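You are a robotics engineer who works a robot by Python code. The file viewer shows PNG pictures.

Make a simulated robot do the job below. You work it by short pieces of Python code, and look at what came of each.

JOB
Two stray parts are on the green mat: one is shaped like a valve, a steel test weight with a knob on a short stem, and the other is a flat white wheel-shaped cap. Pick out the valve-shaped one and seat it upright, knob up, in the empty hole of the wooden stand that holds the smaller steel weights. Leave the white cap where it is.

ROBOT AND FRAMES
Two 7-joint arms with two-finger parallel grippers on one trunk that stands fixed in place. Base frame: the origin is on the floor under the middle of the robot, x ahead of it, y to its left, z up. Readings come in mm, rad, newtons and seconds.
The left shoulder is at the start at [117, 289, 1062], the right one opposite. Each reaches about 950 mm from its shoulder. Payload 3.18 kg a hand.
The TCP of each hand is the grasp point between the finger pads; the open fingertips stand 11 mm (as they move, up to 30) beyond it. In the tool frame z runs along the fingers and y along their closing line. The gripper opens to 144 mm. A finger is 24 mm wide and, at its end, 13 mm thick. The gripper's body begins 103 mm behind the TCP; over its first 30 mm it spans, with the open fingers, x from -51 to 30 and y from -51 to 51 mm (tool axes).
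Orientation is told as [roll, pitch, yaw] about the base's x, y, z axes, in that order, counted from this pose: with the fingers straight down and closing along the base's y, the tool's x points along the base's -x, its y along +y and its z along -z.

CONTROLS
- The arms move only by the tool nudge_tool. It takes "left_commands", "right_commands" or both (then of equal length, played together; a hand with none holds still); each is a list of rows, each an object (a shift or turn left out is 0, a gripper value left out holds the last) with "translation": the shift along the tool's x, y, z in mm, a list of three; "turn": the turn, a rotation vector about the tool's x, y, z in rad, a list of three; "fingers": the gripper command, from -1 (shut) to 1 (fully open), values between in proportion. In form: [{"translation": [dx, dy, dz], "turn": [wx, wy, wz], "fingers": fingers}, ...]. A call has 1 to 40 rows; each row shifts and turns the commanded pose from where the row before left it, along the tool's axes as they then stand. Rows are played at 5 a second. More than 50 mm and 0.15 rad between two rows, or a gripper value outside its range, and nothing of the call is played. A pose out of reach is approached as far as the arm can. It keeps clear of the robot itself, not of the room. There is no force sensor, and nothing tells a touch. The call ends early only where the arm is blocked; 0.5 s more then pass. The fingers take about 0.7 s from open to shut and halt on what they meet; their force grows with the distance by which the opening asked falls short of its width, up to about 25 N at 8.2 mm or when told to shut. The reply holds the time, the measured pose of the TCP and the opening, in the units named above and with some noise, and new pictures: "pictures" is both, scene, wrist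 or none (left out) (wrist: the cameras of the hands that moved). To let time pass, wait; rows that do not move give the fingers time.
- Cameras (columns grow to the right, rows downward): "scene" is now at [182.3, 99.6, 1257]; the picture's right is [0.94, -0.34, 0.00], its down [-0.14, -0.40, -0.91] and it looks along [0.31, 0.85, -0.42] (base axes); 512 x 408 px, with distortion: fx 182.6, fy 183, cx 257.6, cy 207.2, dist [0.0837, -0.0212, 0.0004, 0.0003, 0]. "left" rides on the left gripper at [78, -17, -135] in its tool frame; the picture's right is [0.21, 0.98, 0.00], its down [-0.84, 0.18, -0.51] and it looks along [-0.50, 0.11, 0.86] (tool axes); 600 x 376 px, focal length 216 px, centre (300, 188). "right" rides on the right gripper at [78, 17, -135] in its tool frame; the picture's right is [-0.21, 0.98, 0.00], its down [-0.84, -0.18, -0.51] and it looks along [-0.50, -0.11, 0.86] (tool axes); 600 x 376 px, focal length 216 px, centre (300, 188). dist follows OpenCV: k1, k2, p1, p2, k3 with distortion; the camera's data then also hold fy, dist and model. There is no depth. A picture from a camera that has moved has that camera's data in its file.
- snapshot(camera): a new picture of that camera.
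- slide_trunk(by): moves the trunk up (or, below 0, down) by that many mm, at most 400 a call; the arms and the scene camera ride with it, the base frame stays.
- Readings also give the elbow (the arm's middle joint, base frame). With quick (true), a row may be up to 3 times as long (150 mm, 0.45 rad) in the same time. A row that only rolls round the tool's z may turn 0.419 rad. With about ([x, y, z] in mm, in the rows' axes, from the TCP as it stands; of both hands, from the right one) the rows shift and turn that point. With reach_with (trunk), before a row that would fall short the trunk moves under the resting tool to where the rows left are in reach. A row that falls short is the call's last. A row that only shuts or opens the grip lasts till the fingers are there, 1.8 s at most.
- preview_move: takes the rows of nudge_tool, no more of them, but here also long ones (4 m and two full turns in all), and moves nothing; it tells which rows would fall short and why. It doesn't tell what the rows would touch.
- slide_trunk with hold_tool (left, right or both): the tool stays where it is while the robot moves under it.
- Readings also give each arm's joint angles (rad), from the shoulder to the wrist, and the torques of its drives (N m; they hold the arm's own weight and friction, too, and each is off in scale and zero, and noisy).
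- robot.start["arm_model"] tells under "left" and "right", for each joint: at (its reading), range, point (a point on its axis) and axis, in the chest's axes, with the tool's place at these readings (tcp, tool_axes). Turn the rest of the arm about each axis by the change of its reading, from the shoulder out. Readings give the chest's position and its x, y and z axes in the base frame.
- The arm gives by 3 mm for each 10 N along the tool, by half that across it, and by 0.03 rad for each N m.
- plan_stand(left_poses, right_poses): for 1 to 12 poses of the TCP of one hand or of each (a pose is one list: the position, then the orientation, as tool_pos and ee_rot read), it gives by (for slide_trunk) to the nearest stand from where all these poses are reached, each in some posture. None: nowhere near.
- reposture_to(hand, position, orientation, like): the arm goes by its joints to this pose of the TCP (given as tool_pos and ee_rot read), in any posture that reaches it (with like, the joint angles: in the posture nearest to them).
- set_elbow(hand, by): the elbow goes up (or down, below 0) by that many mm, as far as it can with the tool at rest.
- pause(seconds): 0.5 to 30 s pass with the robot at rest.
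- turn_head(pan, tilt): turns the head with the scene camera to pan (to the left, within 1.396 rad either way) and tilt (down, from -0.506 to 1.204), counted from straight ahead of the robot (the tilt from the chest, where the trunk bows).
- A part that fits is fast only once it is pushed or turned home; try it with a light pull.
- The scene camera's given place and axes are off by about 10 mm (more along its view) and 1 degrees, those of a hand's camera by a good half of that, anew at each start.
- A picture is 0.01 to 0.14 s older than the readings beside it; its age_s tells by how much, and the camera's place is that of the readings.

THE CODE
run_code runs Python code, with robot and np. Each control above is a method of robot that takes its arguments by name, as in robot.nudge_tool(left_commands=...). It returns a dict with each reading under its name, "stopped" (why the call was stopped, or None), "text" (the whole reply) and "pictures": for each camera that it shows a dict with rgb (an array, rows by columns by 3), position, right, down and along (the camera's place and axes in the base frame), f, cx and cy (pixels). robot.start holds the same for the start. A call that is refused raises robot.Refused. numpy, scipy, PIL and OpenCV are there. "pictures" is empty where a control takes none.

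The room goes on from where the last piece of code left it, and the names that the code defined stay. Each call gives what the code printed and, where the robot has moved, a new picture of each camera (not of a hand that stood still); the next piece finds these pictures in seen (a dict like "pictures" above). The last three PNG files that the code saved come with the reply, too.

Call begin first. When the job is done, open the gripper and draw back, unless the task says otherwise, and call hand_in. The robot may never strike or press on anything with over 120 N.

Request:
begin()

```text
The code runs in /workdir/runs/start0.
time: 0.0
left_tool_pos: [316.9, 483.6, 1002.7]
left_ee_rot: [0.0, 0.001, 0.001]
left_gripper_width: 143.9
left_joint angles: [0.869, 2.56, -0.445, 2.316, 2.838, -1.511, 0.553]
left_joint torques: [0.7, 7.86, 6.31, -9.3, -0.03, -0.19, -0.05]
left_elbow: [-10.1, 501.9, 1333.0]
right_tool_pos: [488.3, 73.5, 1067.9]
right_ee_rot: [-0.001, 0.001, 0.0]
right_gripper_width: 143.6
right_joint angles: [2.527, -0.016, -1.6, 1.382, -1.621, 2.023, -2.402]
right_joint torques: [18.13, 7.34, 9.26, -4.65, -0.06, -0.39, -0.09]
right_elbow: [411.5, -250.1, 1274.7]
trunk travel left (down, up): [-147.0, 222.0]
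chest position: [97.3, -0.7, 1067.3]
chest axes: [[0.9459, 0.0, -0.3243], [0.0, 1.0, 0.0], [0.3243, 0.0, 0.9459]]
head pan, tilt: [1.225, 0.435]
at 0 s; pictures: scene, right, left
```

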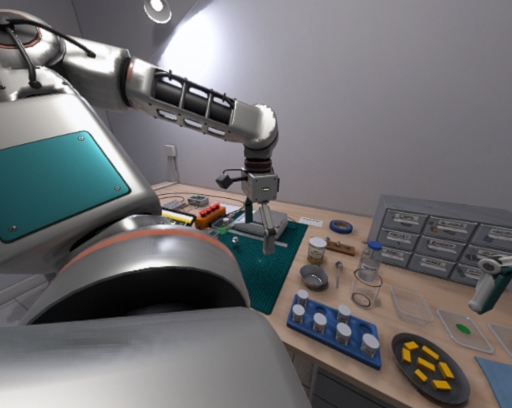

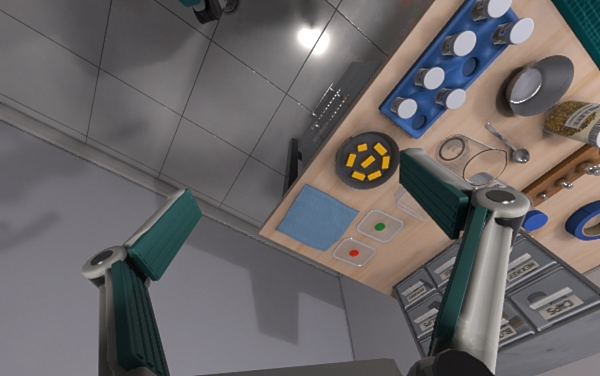

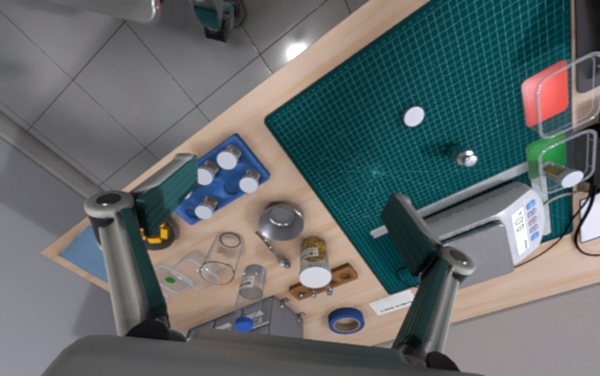

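```python
import json
from PIL import Image
s=robot.start
print(s.keys())
for k,v in s.items():
    if k!='pictures': print(k,v)
for c,p in s['pictures'].items():
    print(c,{k:v for k,v in p.items() if k!='rgb'})
def save(p,name,scale=2,crop=None):
    im=Image.fromarray(np.array(p['rgb']).astype(np.uint8))
    if crop: im=im.crop(crop)
    im=im.resize((int(im.width*scale),int(im.height*scale)),Image.BICUBIC)
    im.save(name)
save(s['pictures']['left'],'l.png',2.5)
save(s['pictures']['scene'],'s.png',4,(150,150,450,400))
```

```text
dict_keys(['stopped', 'text', 'time', 'left_tool_pos', 'left_ee_rot', 'left_gripper_width', 'left_joint angles', 'left_joint torques', 'left_elbow', 'right_tool_pos', 'right_ee_rot', 'right_gripper_width', 'right_joint angles', 'right_joint torques', 'right_elbow', 'trunk travel left (down, up)', 'chest position', 'chest axes', 'head pan, tilt', 'pictures', 'arm_model'])
stopped None
text time: 0.0
left_tool_pos: [316.9, 483.6, 1002.7]
left_ee_rot: [0.0, 0.001, 0.001]
left_gripper_width: 143.9
left_joint angles: [0.869, 2.56, -0.445, 2.316, 2.838, -1.511, 0.553]
left_joint torques: [0.7, 7.86, 6.31, -9.3, -0.03, -0.19, -0.05]
left_elbow: [-10.1, 501.9, 1333.0]
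right_tool_pos: [488.3, 73.5, 1067.9]
right_ee_rot: [-0.001, 0.001, 0.0]
right_gripper_width: 143.6
right_joint angles: [2.527, -0.016, -1.6, 1.382, -1.621, 2.023, -2.402]
right_joint torques: [18.13, 7.34, 9.26, -4.65, -0.06, -0.39, -0.09]
right_elbow: [411.5, -250.1, 1274.7]
trunk travel left (down, up): [-147.0, 222.0]
chest position: [97.3, -0.7, 1067.3]
chest axes: [[0.9459, 0.0, -0.3243], [0.0, 1.0, 0.0], [0.3243, 0.0, 0.9459]]
head pan, tilt: [1.225, 0.435]
time 0.0
left_tool_pos [316.9, 483.6, 1002.7]
left_ee_rot [0.0, 0.001, 0.001]
left_gripper_width 143.9
left_joint angles [0.869, 2.56, -0.445, 2.316, 2.838, -1.511, 0.553]
left_joint torques [0.7, 7.86, 6.31, -9.3, -0.03, -0.19, -0.05]
left_elbow [-10.1, 501.9, 1333.0]
right_tool_pos [488.3, 73.5, 1067.9]
right_ee_rot [-0.001, 0.001, 0.0]
right_gripper_width 143.6
right_joint angles [2.527, -0.016, -1.6, 1.382, -1.621, 2.023, -2.402]
right_joint torques [18.13, 7.34, 9.26, -4.65, -0.06, -0.39, -0.09]
right_elbow [411.5, -250.1, 1274.7]
trunk travel left (down, up) [-147.0, 222.0]
chest position [97.3, -0.7, 1067.3]
chest axes [[0.9459, 0.0, -0.3243], [0.0, 1.0, 0.0], [0.3243, 0.0, 0.9459]]
head pan, tilt [1.225, 0.435]
arm_model {'left': {'at': [0.86935, 2.55987, -0.44471, 2.3164, 2.83843, -1.51058, 0.55397], 'range': [[-1.15192, 2.96706], [-0.40143, 2.56563], [-2.56563, 2.56563], [0.03491, 2.51327], [-2.86234, 2.86234], [-2.86234, 2.86234], [-3.00197, 3.00197]], 'point': [[20.0, 215.6, 0.0], [20.0, 288.6, 0.0], [-49.7, 348.6, 58.9], [-188.4, 499.8, 213.1], [-80.1, 508.4, 240.0], [147.0, 483.5, 246.5], [164.8, 483.5, 194.5]], 'axis': [[0.0, -1.0, 0.0], [0.6454, 0.0, 0.7639], [0.6383, -0.5494, -0.5392], [0.1013, 0.7543, -0.6487], [-0.9937, 0.1087, -0.0288], [-0.5933, -0.7364, 0.325], [-0.3245, -0.0002, 0.9459]],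 'slides': [False, False, False, False, False, False, False], 'tcp': [228.4, 483.6, 9.1], 'tool_axes': [[-0.9459, 0.0003, -0.3245], [0.0002, 1.0, 0.0003], [0.3245, 0.0002, -0.9459]]}, 'right': {'at': [2.52706, -0.01641, -1.60082, 1.3816, -1.62054, 2.02231, -2.40227], 'range': [[-1.15192, 2.96706], [-0.40143, 2.56563], [-2.56563, 2.56563], [0.03491, 2.51327], [-2.86234, 2.86234], [-2.86234, 2.86234], [-3.00197, 3.00197]], 'point': [[20.0, -215.6, 0.0], [20.0, -288.6, 0.0], [83.0, -286.8, 89.2], [230.3, -251.3, 296.4], [261.2, -150.8, 335.0], [289.3, 74.1, 363.2], [307.1, 74.1, 311.1]], 'axis': [[0.0, -1.0, 0.0], [0.817, 0.0, -0.5766], [0.5765, 0.0164, 0.8169], [-0.817, 0.0299, 0.5759], [0.1232, 0.9847, 0.1235], [-0.3904, 0.6398, -0.6619], [0.3234, 0.0001, -0.9463]], 'slides': [False, False, False, False, False, False, False], 'tcp': [370.5, 74.2, 125.7], 'tool_axes': [[-0.9463, -0.0001, -0.3234], [-0.0001, 1.0, 0.0], [0.3234, 0.0001, -0.9463]]}}
scene {'position': array([ 182.3,   99.6, 1257. ]), 'right': array([ 0.9408, -0.3389,  0.    ]), 'down': array([-0.1425, -0.3957, -0.9073]), 'along': array([ 0.3075,  0.8536, -0.4205]), 'f': 182.6, 'cx': 257.6, 'cy': 207.2, 'fy': 183.0, 'dist': array([ 0.0837, -0.0212,  0.0004,  0.0003,  0.    ]), 'model': 'radial', 'age_s': 0.036}
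right {'position': array([ 412.6,   90.9, 1203.8]), 'right': array([ 0.2075,  0.9782, -0.    ]), 'down': array([ 0.8437, -0.179 ,  0.5061]), 'along': array([ 0.4952, -0.1051, -0.8625]), 'f': 216.4, 'cx': 300.0, 'cy': 188.0, 'age_s': 0.037}
left {'position': array([ 238.5,  467.2, 1136.1]), 'right': array([-2.104e-01,  9.777e-01,  9.000e-04]), 'down': array([0.8418, 0.1807, 0.5087]), 'along': array([ 0.4972,  0.1078, -0.8609]), 'f': 216.4, 'cx': 300.0, 'cy': 188.0, 'age_s': 0.051}
at 0 s; pictures: l.png, s.png
```

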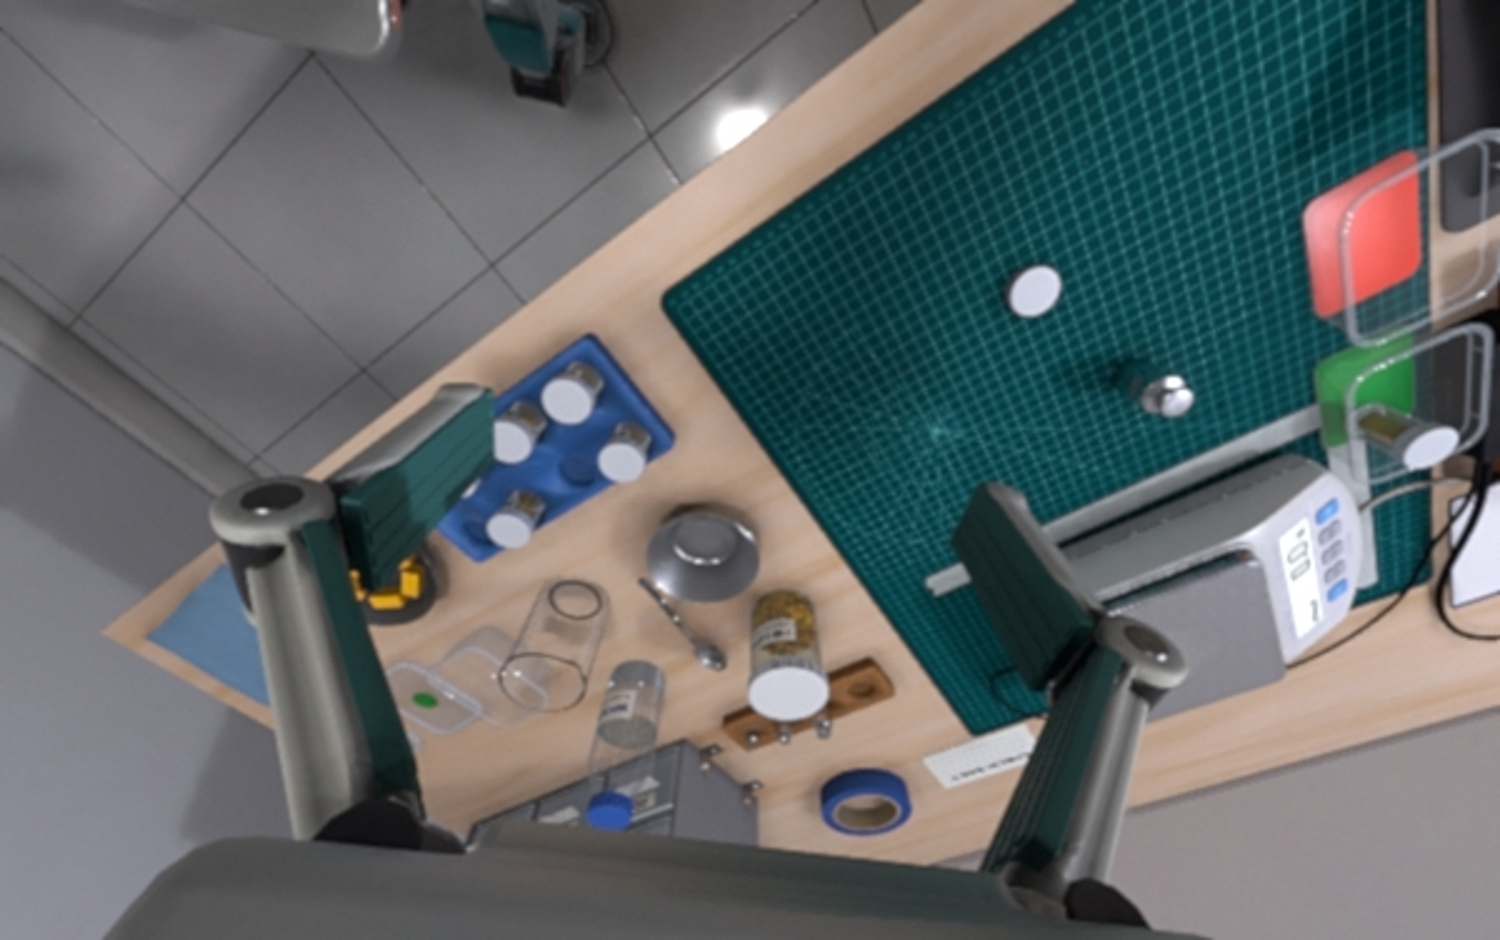

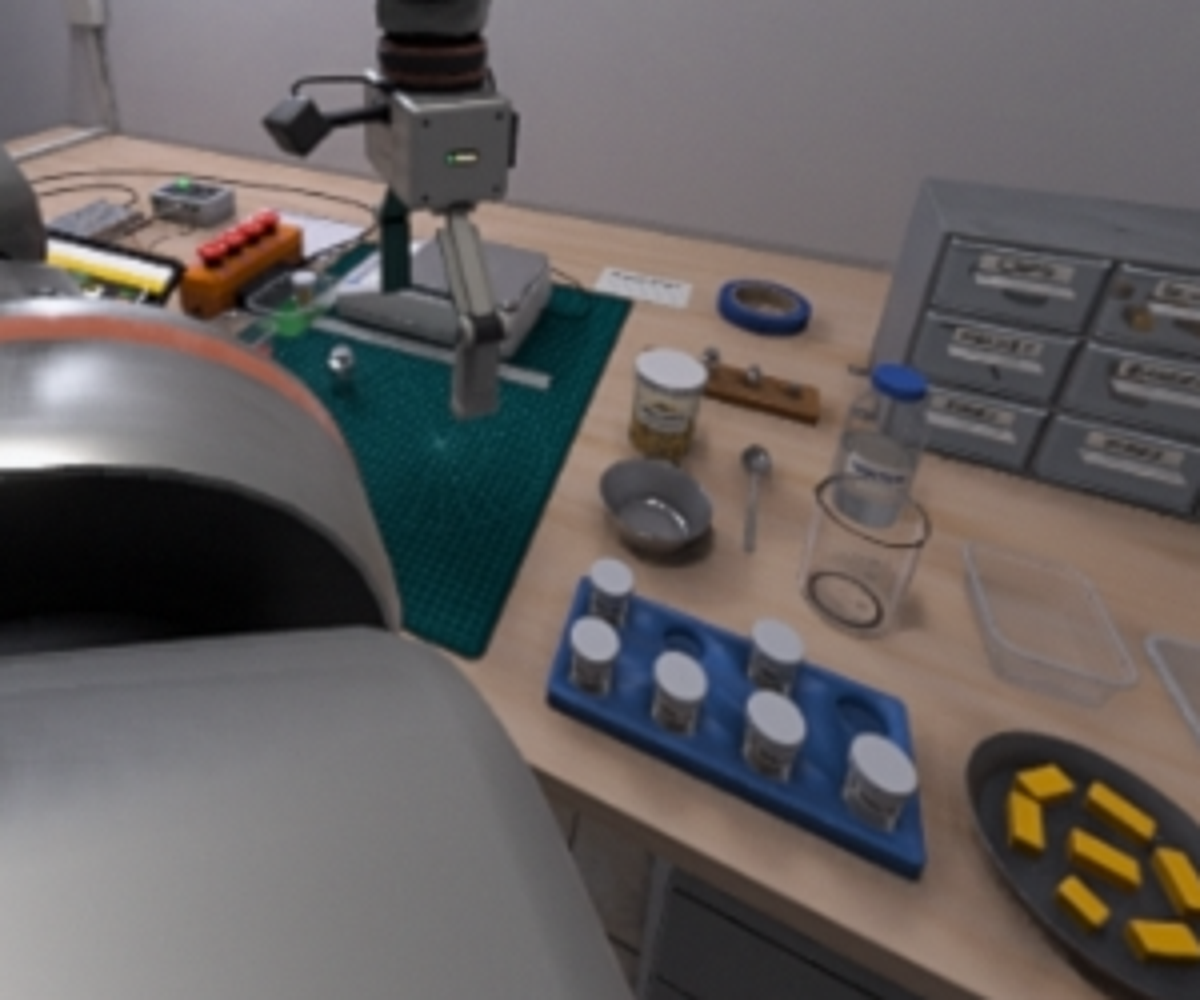

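```python
import cv2
from scipy.spatial.transform import Rotation as Ro
R0=np.diag([-1.,1,-1])
def rotm(rpy): return Ro.from_euler('xyz',rpy).as_matrix()@R0
def torpy(R): return Ro.from_matrix(R@R0).as_euler('xyz')
def ray(p,u,v):
    if 'dist' in p:
        K=np.array([[p['f'],0,p['cx']],[0,p['fy'],p['cy']],[0,0,1]])
        x,y=cv2.undistortPoints(np.array([[[u,v]]],float),K,np.array(p['dist']))[0,0]
    else:
        x=(u-p['cx'])/p['f'];y=(v-p['cy'])/p['f']
    d=np.array(p['along'])+x*np.array(p['right'])+y*np.array(p['down'])
    return np.array(p['position'],float),d/np.linalg.norm(d)
def onz(p,u,v,z):
    o,d=ray(p,u,v); return o+d*(z-o[2])/d[2]
def tri(*obs):
    A=np.zeros((3,3));b=np.zeros(3);rs=[ray(*o) for o in obs]
    for o,d in rs:
        M=np.eye(3)-np.outer(d,d);A+=M;b+=M@o
    X=np.linalg.solve(A,b)
    return X.round(1),[round(float(np.linalg.norm(np.cross(X-o,d))),1) for o,d in rs]
def proj(p,X):
    d=np.array(X)-p['position']; z=d@p['along']
    return np.array([p['cx']+p['f']*(d@p['right'])/z,p['cy']+p['f']*(d@p['down'])/z])
P0=s['pictures'];L=P0['left'];S=P0['scene'];Rr=P0['right']
def sc(x,y): return (S,150+x/4,150+y/4)
def lc(x,y): return (L,x/2.5,y/2.5)
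print('knob',tri(lc(1175,400),sc(341,355)))
print('mat corner',tri(lc(662,300),sc(476,657)))
print('mat far corner',tri(lc(972,735),sc(632,300)))
print('jar lid',tri(lc(788,692),sc(670,368)))
print('bottle cap',tri(lc(609,812),sc(900,378)))
print('tape',tri(lc(866,806),sc(765,297)))
print('w1',tri(lc(824,730),sc(710,354)))
print('green',tri(lc(424,700),(S,463,328),(Rr,380,227)))
```

```text
knob (array([328.5, 814.4, 758.9]), [0.8, 0.8])
mat corner (array([336.9, 426.7, 752.2]), [1.9, 1.9])
mat far corner (array([747.6, 837.3, 747.5]), [8.9, 8.9])
jar lid (array([602.6, 577.2, 841.5]), [6.3, 6.3])
bottle cap (array([721.4, 451.2, 889.8]), [5.5, 5.5])
tape (array([889.3, 753.5, 767. ]), [4.9, 4.9])
w1 (array([713.3, 645.3, 790.9]), [8.4, 8.4])
green (array([827. , 227.6, 747.8]), [3.3, 14.1, 11.6])
at 0 s; pictures: none, as the robot has not moved
```

```python
print('weight base',onz(*lc(1135,378),752),'knob',onz(*lc(1175,400),800))
print('cap',onz(*lc(1034,291),760))
print('hole',onz(*lc(862,688),772))
print('stand ends',onz(*lc(885,675),772),onz(*lc(733,733),772))
print('jar base',onz(*lc(780,615),750),'lid',onz(*lc(788,692),841))
print('scale',[onz(*lc(*q),790).round() for q in [(1255,550),(1285,675),(1110,610)]])
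print('cabinet',[onz(*lc(*q),750).round() for q in [(683,742)]], onz(*sc(925,440),750), onz(*sc(880,400),750))
for yaw in [0,0.5,1.0,1.57]:
  print(yaw,robot.plan_stand(left_poses=[[310,740,790,0,0,yaw],[670,680,800,0,0,yaw],[670,680,950,0,0,yaw],[310,740,950,0,0,yaw]])['text'])
```

```text
weight base [321.39078026 780.74112018 752.        ] knob [319.43610383 776.61177342 800.        ]
cap [278.06604929 672.39231012 760.        ]
hole [678.73862607 679.8765751  772.        ]
stand ends [654.8037495  696.28816963 772.        ] [780.25660433 565.05731568 772.        ]
jar base [617.48377639 579.35060841 750.        ] lid [613.14094316 580.61859611 841.        ]
scale [array([426., 929., 790.]), array([ 554., 1060.,  790.]), array([512., 850., 790.])]
cabinet [array([842., 517., 750.])] [846.98538963 493.37019233 750.        ] [859.79914381 554.36548147 750.        ]
0 by: None
0.5 by: None
1.0 by: None
1.57 by: None
at 0 s; pictures: scene
```

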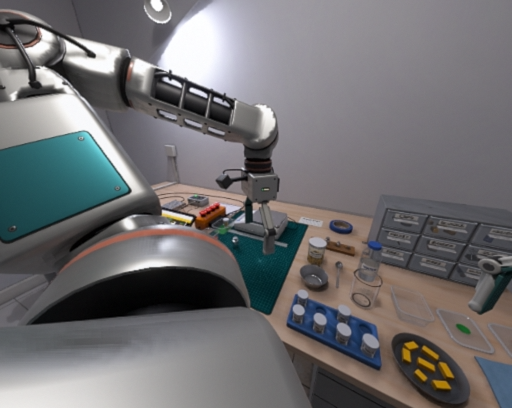

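```python
for pos in [[320,780,790],[320,780,900],[678,680,810],[678,680,860],[678,680,950],[500,700,950]]:
  out=[]
  for yaw in [-1.57,-0.8,0,0.8,1.57]:
    out.append(robot.plan_stand(left_poses=[pos+[0,0,yaw]])['by'])
  print(pos,out)
```

```text
[320, 780, 790] [0.0, 0.0, 0.0, 0.0, 0.0]
[320, 780, 900] [0.0, 0.0, 0.0, 0.0, 0.0]
[678, 680, 810] [-100.0, -100.0, -100.0, -100.0, -100.0]
[678, 680, 860] [-100.0, -100.0, -100.0, -100.0, -100.0]
[678, 680, 950] [None, None, None, None, None]
[500, 700, 950] [0.0, 0.0, 0.0, 0.0, 0.0]
at 0 s; pictures: scene
```

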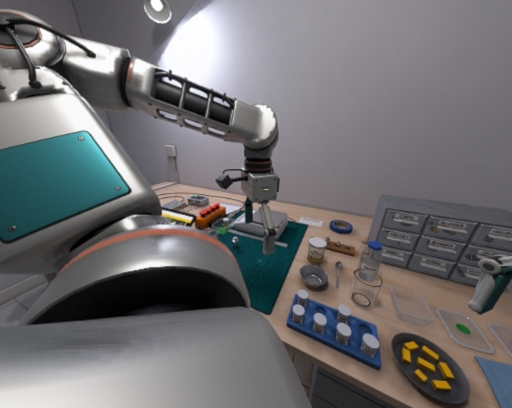

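```python
state={'r':s}
def cur():
    r=state['r']; return np.array(r['left_tool_pos'],float),rotm(r['left_ee_rot'])
def rows_to(pos,R,step=30,astep=0.12,fingers=None,start=None):
    p0,Ra=start if start is not None else cur()
    pos=np.array(pos,float)
    rv=Ro.from_matrix(Ra.T@R).as_rotvec()
    n=int(max(1,np.ceil(np.linalg.norm(pos-p0)/step),np.ceil(np.linalg.norm(rv)/astep)))
    rows=[];Rc=Ra.copy()
    for i in range(n):
        row={'translation':(Rc.T@((pos-p0)/n)).tolist(),'turn':(rv/n).tolist()}
        if fingers is not None: row['fingers']=fingers
        rows.append(row);Rc=Rc@Ro.from_rotvec(rv/n).as_matrix()
    return rows
def show(r):
    print('t',r['time'],'pos',r['left_tool_pos'],'rot',r['left_ee_rot'],'w',r['left_gripper_width'],'stopped',r['stopped'])
    print('  q',r['left_joint angles'],'tau',r['left_joint torques'],'elbow',r['left_elbow'])
def go(pos,rpy,pictures=None,**k):
    R=rotm(rpy) if np.shape(rpy)==(3,) else rpy
    rows=rows_to(pos,R,**k)
    a={'pictures':pictures} if pictures else {}
    r=robot.nudge_tool(left_commands=rows,**a);state['r']=r;show(r);return r
def prev(pos,rpy,**k):
    R=rotm(rpy) if np.shape(rpy)==(3,) else rpy
    print(robot.preview_move(left_commands=rows_to(pos,R,**k))['text'])
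def fcmd(w): return w/72.-1
prev([330,740,920],[0,0,0.77])
```

```text
every row is in reach
at 0 s; pictures: scene
```

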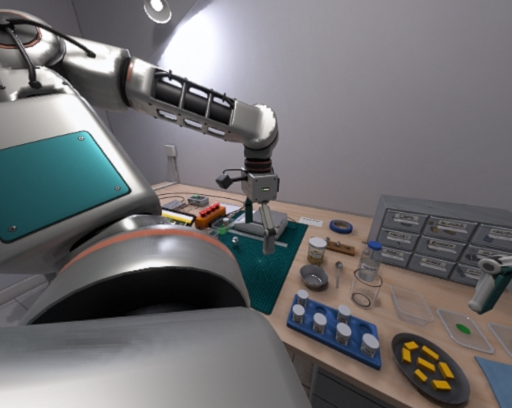

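```python
r=go([330,740,920],[0,0,0.77],pictures='both')
P1=r['pictures'];save(P1['left'],'l.png',2.5)
```

```text
t 2.5 pos [331.7, 740.2, 921.0] rot [-0.002, -0.001, 0.772] w 143.9 stopped None
  q [0.888, 2.196, -0.862, 1.691, 2.548, -1.587, 0.88] tau [1.92, 13.72, 10.25, -6.55, -0.1, -0.14, -0.02] elbow [33.0, 596.9, 1239.0]
at 2 s; pictures: scene, left, l.png
```

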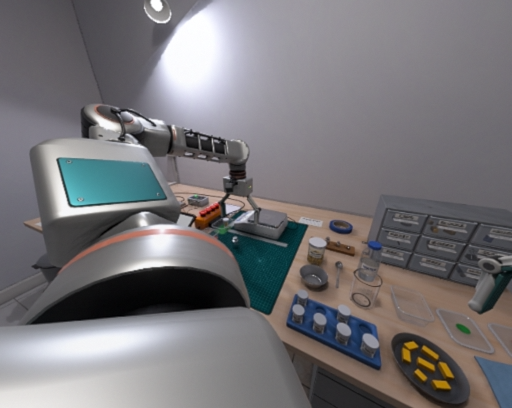

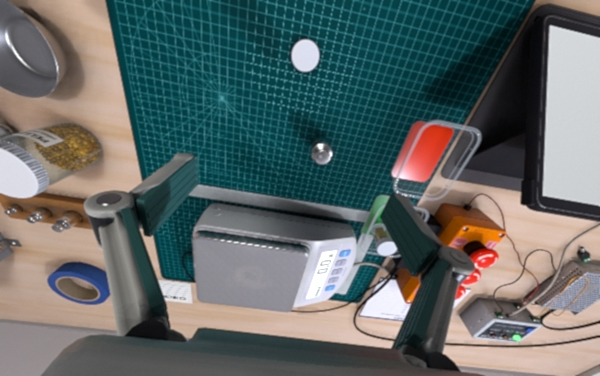

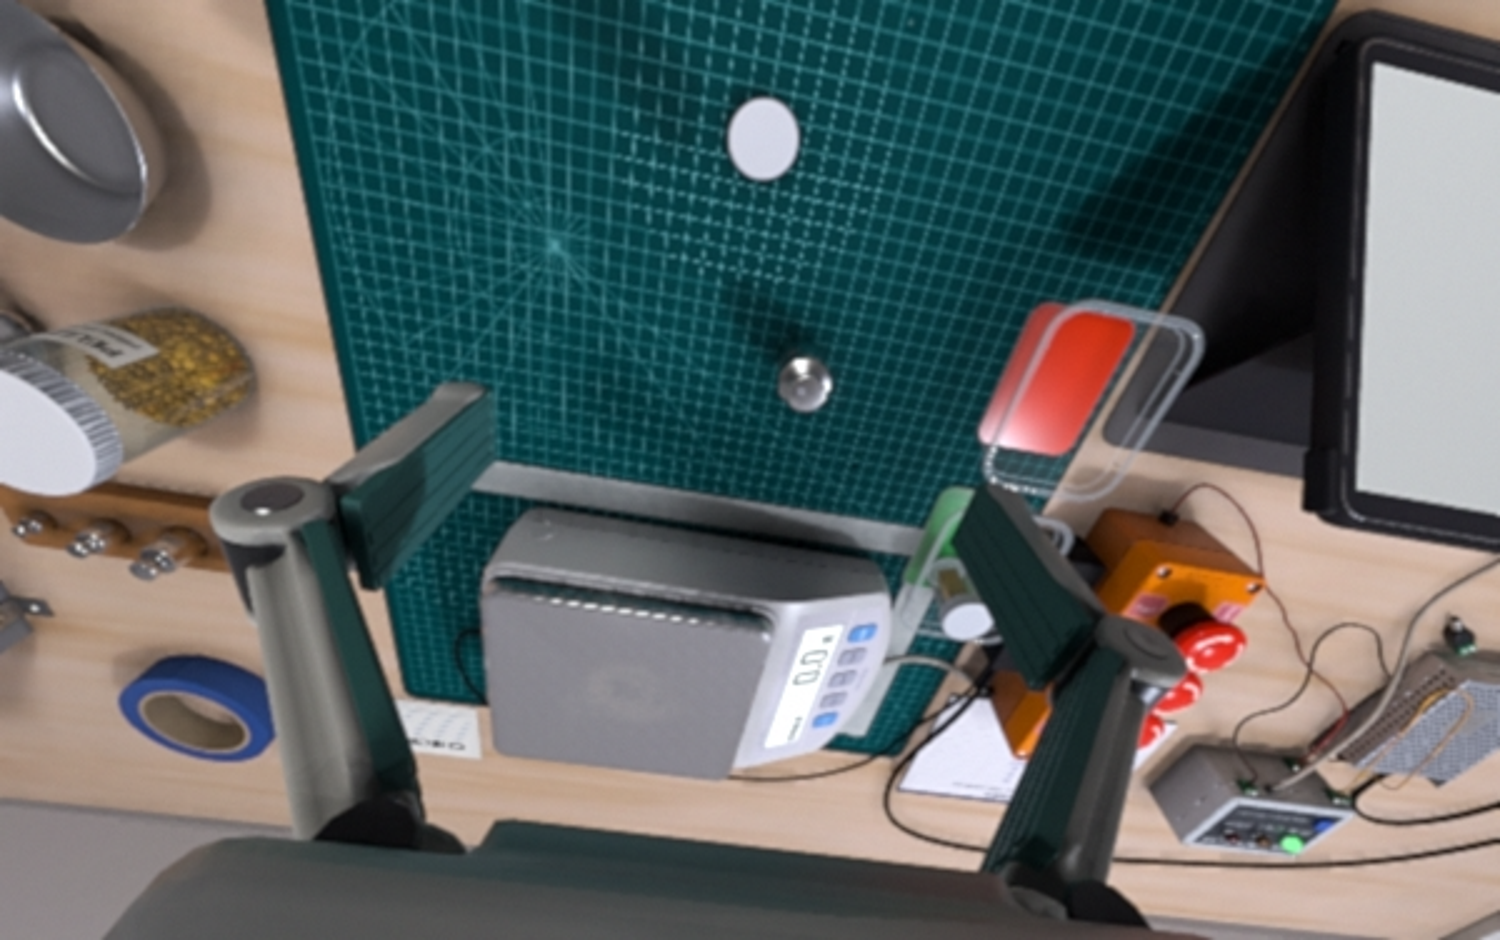

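```python
L1=P1['left']
save(L1,'a.png',12,(296,124,346,174))
save(L,'b.png',12,(438,132,488,182))
print('cap',tri(lc(1034,291),(L1,763/2.5,139/2.5)))
print('star',tri(lc(938,431),(L1,556/2.5,246/2.5)))
print('knob',tri(lc(1176,402),(L1,803/2.5,392/2.5)))
print('w1',tri(lc(824,730),(L1,143/2.5,568/2.5)))
print('w2',tri(lc(784,737),(L1,78/2.5,546/2.5)))
print('w3',tri(lc(752,738),(L1,22/2.5,528/2.5)))
```

```text
cap (array([278.7, 673.3, 758.2]), [0.5, 0.5])
star (array([394.2, 653.2, 752.1]), [0.2, 0.2])
knob (array([320.5, 773.2, 805.2]), [1.2, 1.2])
w1 (array([723.9, 649.8, 794.5]), [0.9, 0.9])
w2 (array([759.1, 616.8, 783.5]), [0.3, 0.3])
w3 (array([785.8, 587.9, 774. ]), [2.4, 2.4])
at 2 s; pictures: a.png, b.png
```

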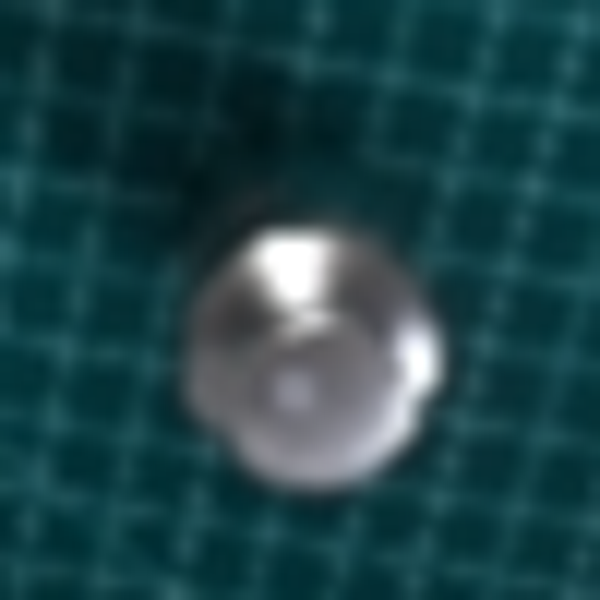

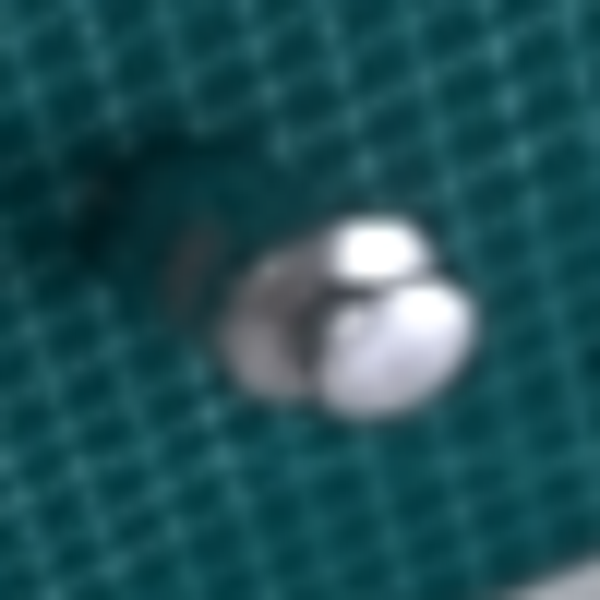

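```python
r=go([470,660,950],[0,0,0.77],pictures='wrist')
P2=r['pictures'];save(P2['left'],'l.png',2.5)
r=robot.slide_trunk(by=-100,hold_tool='both');state['r']=r;print(r['text'])
```

```text
t 4.2 pos [470.1, 659.6, 948.9] rot [0.002, -0.002, 0.773] w 143.9 stopped None
  q [0.365, 2.121, -0.239, 1.616, 2.615, -1.651, 1.183] tau [8.11, 14.11, 9.86, -6.56, -0.12, -0.09, -0.09] elbow [137.5, 601.2, 1248.2]
time: 6.6
left_tool_pos: [469.9, 659.8, 948.9]
left_ee_rot: [-0.001, -0.004, 0.772]
left_gripper_width: 143.9
left_joint angles: [0.995, 2.3, -0.365, 1.621, 2.859, -1.873, 1.168]
left_joint torques: [4.61, 13.04, 9.41, -8.64, 0.09, -0.23, -0.04]
left_elbow: [146.2, 567.7, 1187.2]
right_tool_pos: [488.7, 74.1, 1068.2]
right_ee_rot: [-0.001, 0.0, 0.0]
right_gripper_width: 143.5
right_joint angles: [2.965, -0.061, -1.314, 1.283, -1.888, 2.459, -2.546]
right_joint torques: [15.86, 7.43, 8.62, -5.14, 0.01, -0.26, -0.11]
right_elbow: [458.6, -233.9, 1189.1]
trunk travel left (down, up): [-47.0, 322.0]
chest position: [166.4, -0.1, 968.3]
chest axes: [[0.7593, 0.0, -0.6508], [0.0, 1.0, -0.0001], [0.6508, 0.0001, 0.7593]]
head pan, tilt: [1.225, 0.435]
at 7 s; pictures: scene, left, l.png
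```

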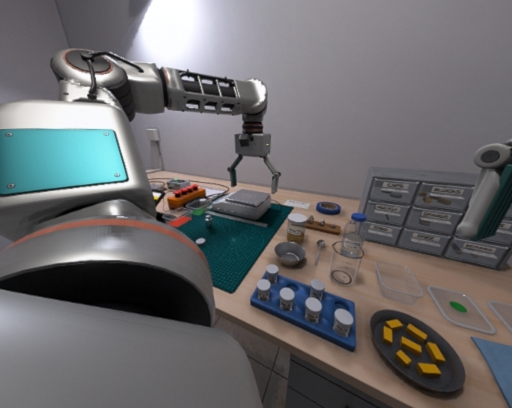

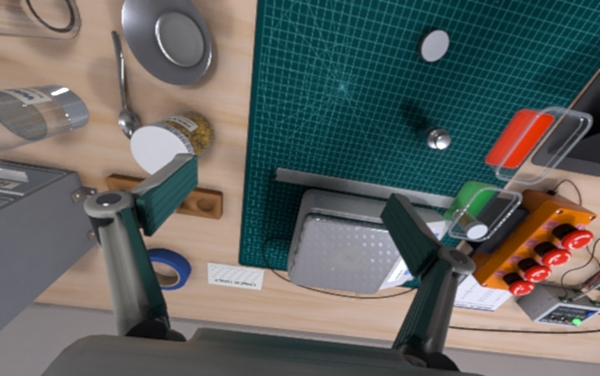

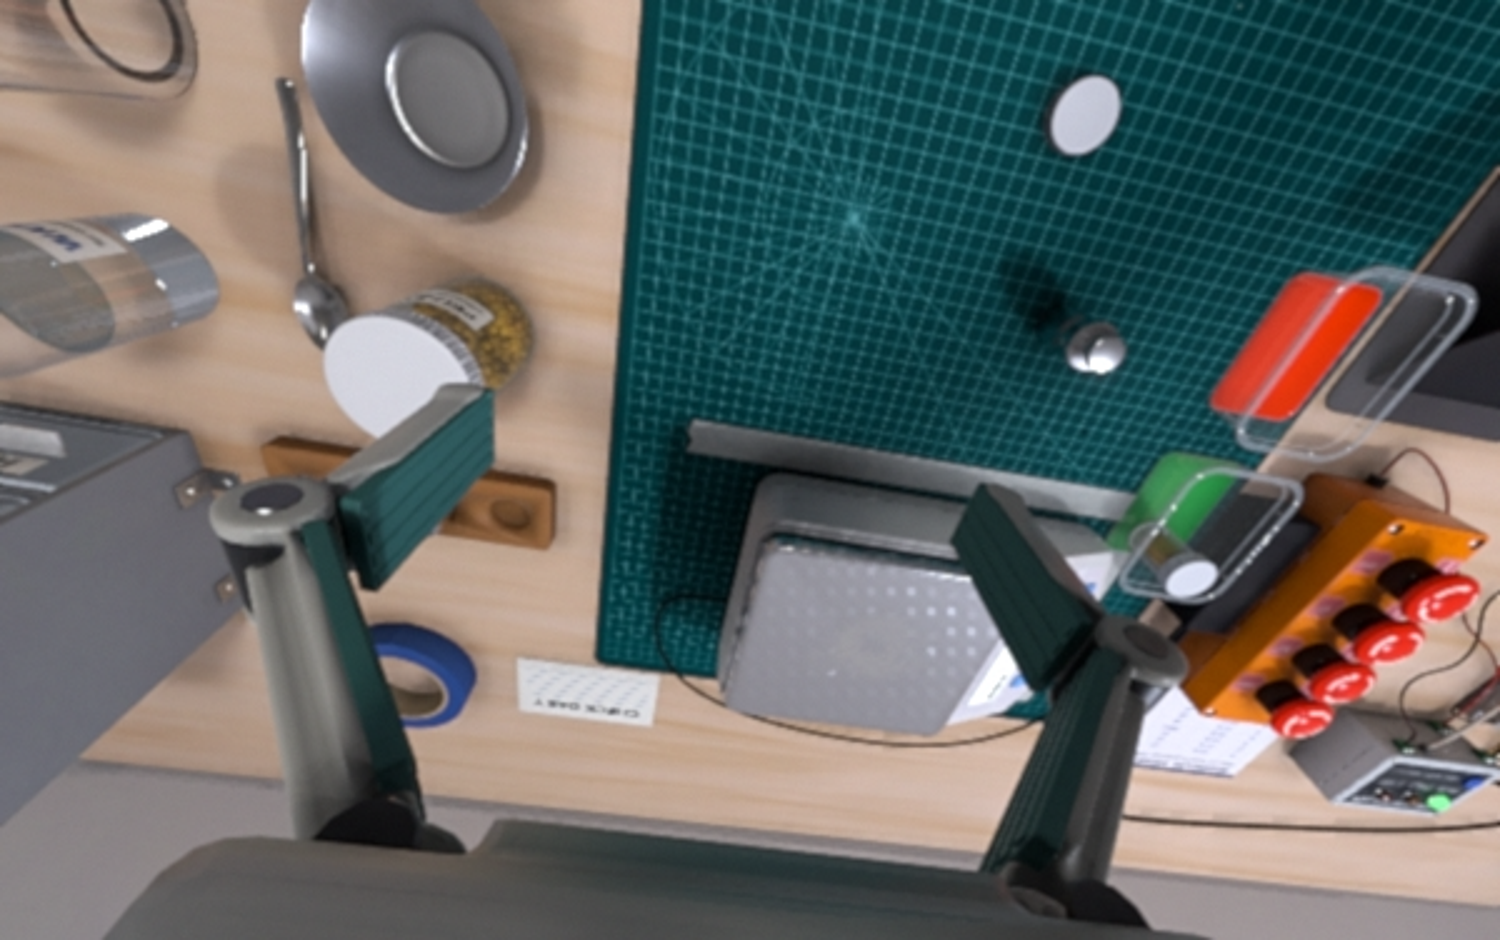

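```python
L2=P2['left']
print('hole',tri(lc(863,688),(L2,511/2.5,514/2.5)))
print('knob',tri(lc(1176,402),(L1,803/2.5,392/2.5),(L2,1101/2.5,355/2.5)))
print('jar',tri(lc(788,692),(L2,398/2.5,378/2.5)))
prev([640,680,900],[0,0,0.77])
prev([685,685,870],[0,0,0.77])
prev([685,685,800],[0,0,0.77])
```

```text
hole (array([689.2, 685.6, 763.5]), [0.5, 0.5])
knob (array([320.5, 773.3, 805.7]), [1.2, 1.3, 0.7])
jar (array([607.1, 578.7, 845.8]), [0.1, 0.1])
every row is in reach
every row is in reach
every row is in reach
at 7 s; pictures: scene
```

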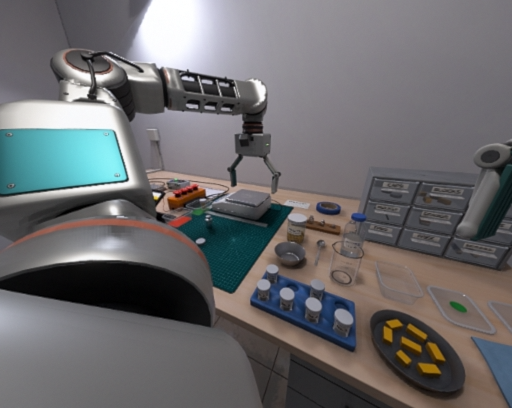

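```python
r=go([630,690,900],[0,0,0.77],pictures='both',fingers=fcmd(100))
P3=r['pictures'];L3=P3['left'];save(L3,'l.png',2.5)
```

```text
t 8.5 pos [630.9, 688.0, 898.3] rot [0.005, 0.003, 0.762] w 100.1 stopped None
  q [0.195, 2.168, 0.316, 1.079, 2.784, -1.948, 1.159] tau [13.1, 12.34, 8.46, -6.8, -0.08, -0.11, -0.1] elbow [312.5, 583.4, 1126.6]
at 8 s; pictures: scene, left, l.png
```

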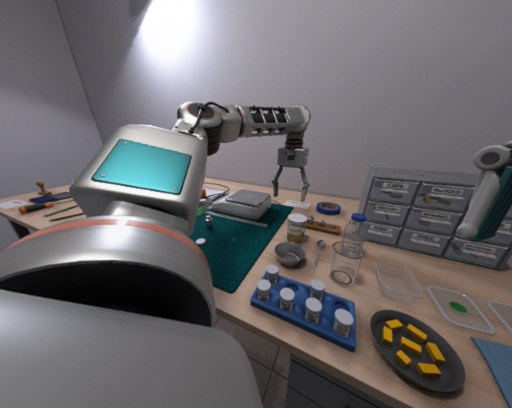

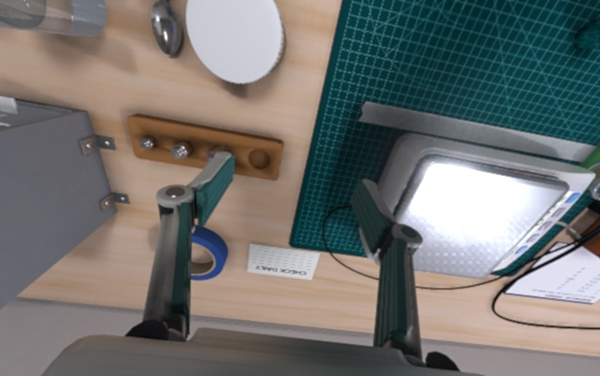

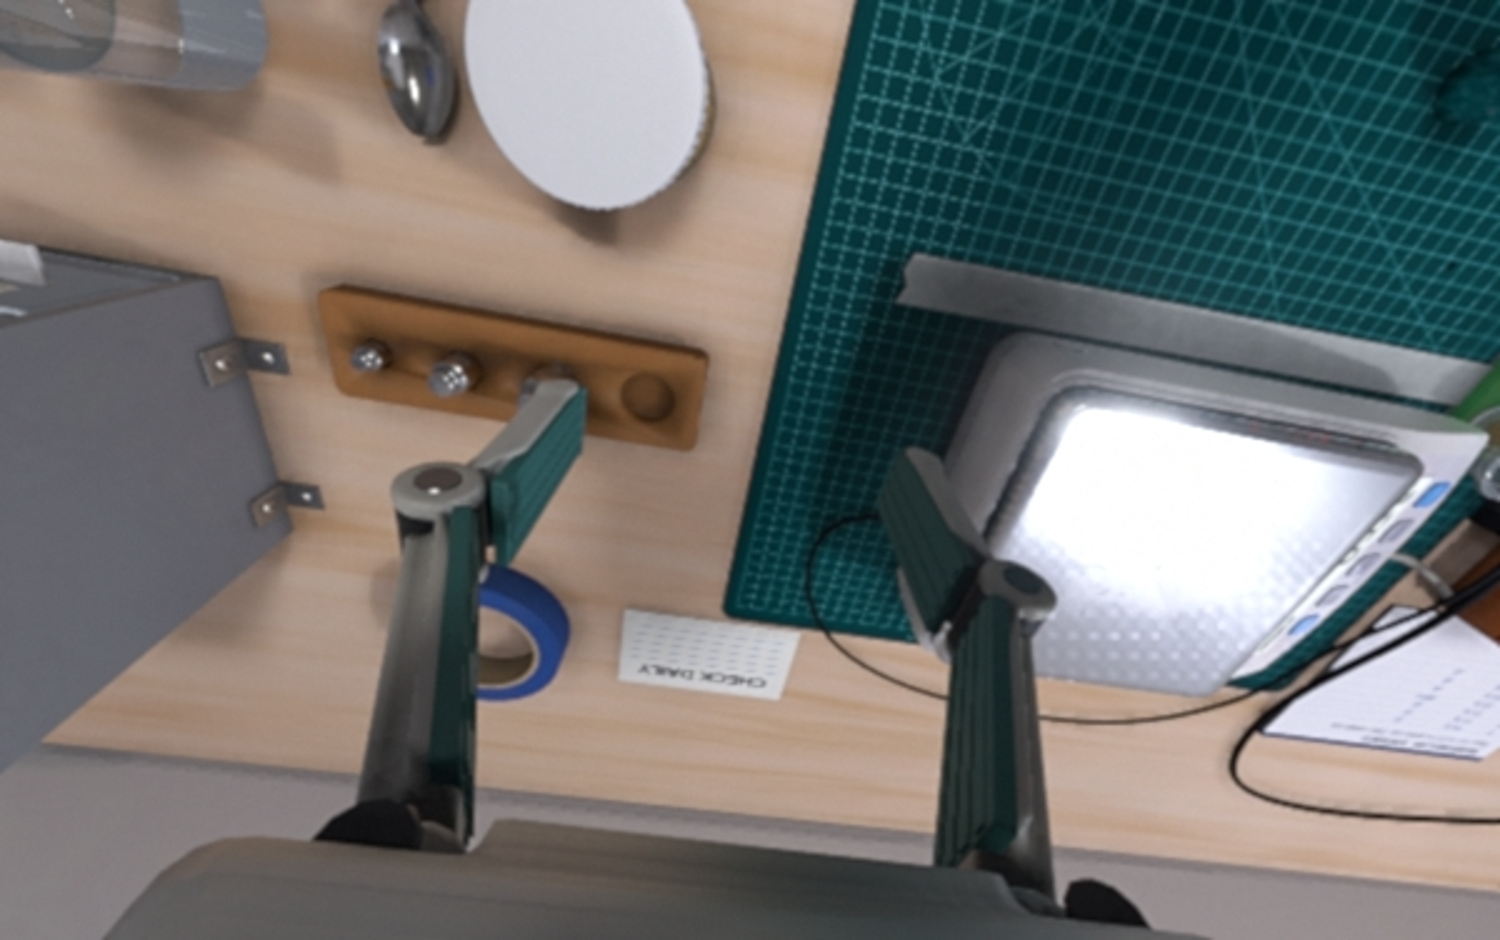

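```python
views=[]
def snap(tag):
    r=robot.pause(seconds=0.5)
    r=robot.snapshot(camera='left');p=dict(r['pictures']['left'])
    if 'left_tool_pos' in r: state['r']=r
    p['tcp'],p['R']=cur();p['tag']=tag;p['w']=state['r']['left_gripper_width'];views.append(p)
    print(tag,len(views)-1,p['tcp'],state['r']['left_ee_rot'],p['w'])
    return p
r=go([685,685,880],[0,0,0.77],fingers=fcmd(70))
r=go([688,685,850],[0,0,0.77])
p=snap('hole');save(p,'a.png',2.5)
prev([688,685,850],[0,0,-0.8])
prev([688,685,850],[0,0,1.6])
```

```text
t 9.7 pos [684.9, 684.7, 881.1] rot [-0.003, 0.001, 0.772] w 70.1 stopped None
  q [-0.08, 2.218, 0.588, 0.852, 2.768, -1.997, 1.154] tau [15.58, 9.6, 7.1, -6.32, -0.08, -0.1, -0.07] elbow [367.4, 567.1, 1096.3]
t 10.6 pos [687.9, 685.8, 850.1] rot [-0.001, -0.004, 0.768] w 70.1 stopped None
  q [-0.145, 2.168, 0.672, 0.906, 2.663, -1.941, 1.164] tau [15.78, 9.29, 7.79, -5.73, -0.11, -0.09, -0.05] elbow [365.8, 579.2, 1078.9]
hole 0 [687.9 685.8 850.1] [-0.001, -0.004, 0.768] 70.1
every row is in reach
every row is in reach
at 11 s; pictures: scene, left, a.png
```

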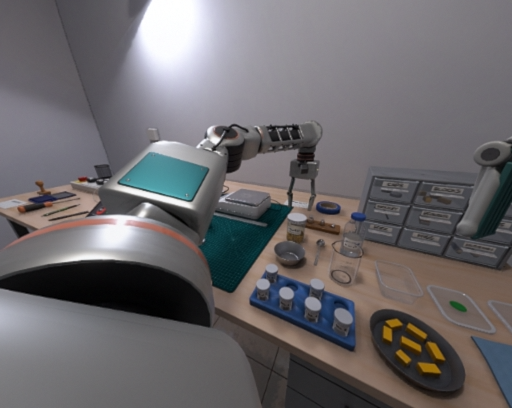

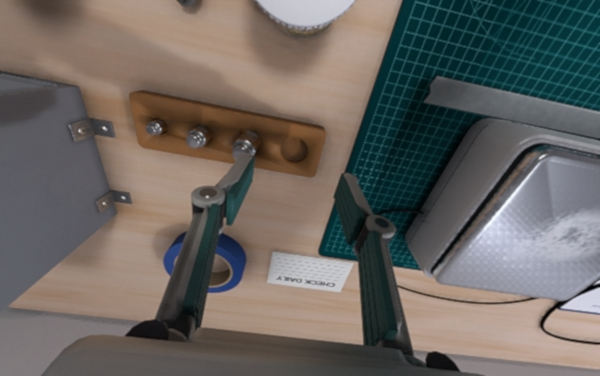

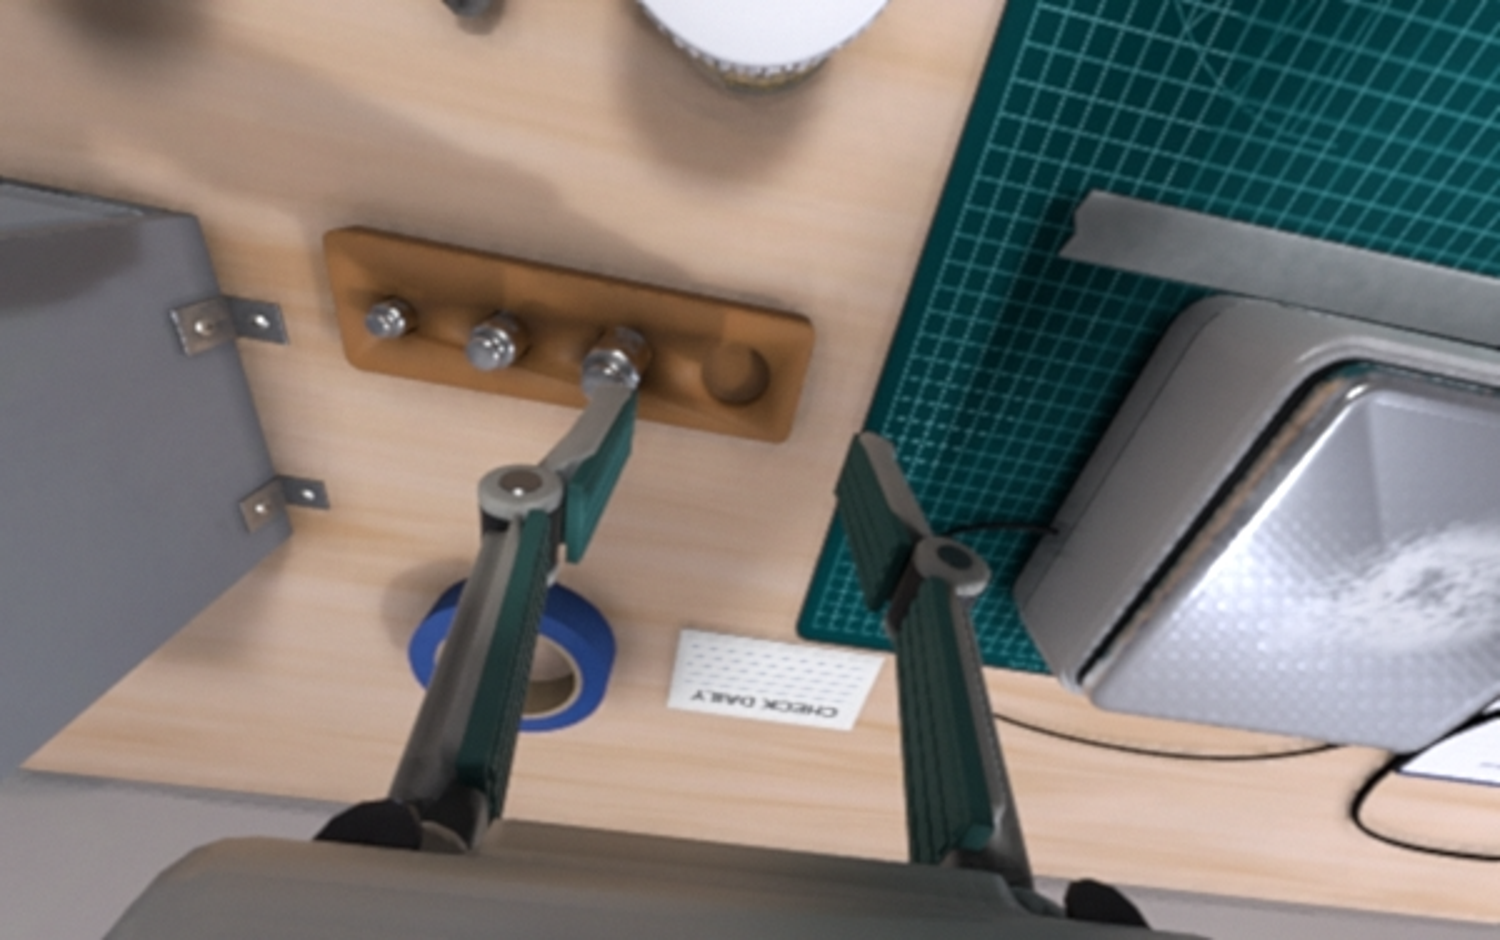

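```python
for i,yaw in enumerate([1.5,0.0,-0.8]):
    r=go([688,685,850],[0,0,yaw])
    p=snap('hole');save(p,'abc'[i]+'.png',2.5)
```

```text
t 13.1 pos [688.2, 685.9, 850.1] rot [0.003, -0.001, 1.509] w 70.1 stopped None
  q [-0.15, 2.196, 0.609, 0.885, 2.707, -1.915, 1.866] tau [15.37, 9.43, 7.32, -6.06, -0.01, -0.08, -0.03] elbow [369.1, 572.1, 1087.5]
hole 1 [688.2 685.9 850.1] [0.003, -0.001, 1.509] 70.1
t 16.8 pos [687.3, 683.3, 849.1] rot [-0.001, 0.002, -0.006] w 70.1 stopped None
  q [-0.215, 2.122, 0.888, 0.906, 2.585, -2.049, 0.473] tau [15.13, 9.18, 8.69, -4.74, 0.04, -0.2, -0.08] elbow [368.4, 588.4, 1059.3]
hole 2 [687.3 683.3 849.1] [-0.001, 0.002, -0.006] 70.1
t 19.3 pos [687.2, 685.4, 848.9] rot [-0.004, 0.0, -0.797] w 70.1 stopped None
  q [-0.276, 2.105, 1.016, 0.892, 2.545, -2.11, -0.283] tau [15.06, 8.04, 8.77, -3.31, -0.14, -0.12, -0.09] elbow [366.0, 586.1, 1047.3]
hole 3 [687.2 685.4 848.9] [-0.004, 0.0, -0.797] 70.1
at 20 s; pictures: scene, left, a.png, b.png, c.png
```

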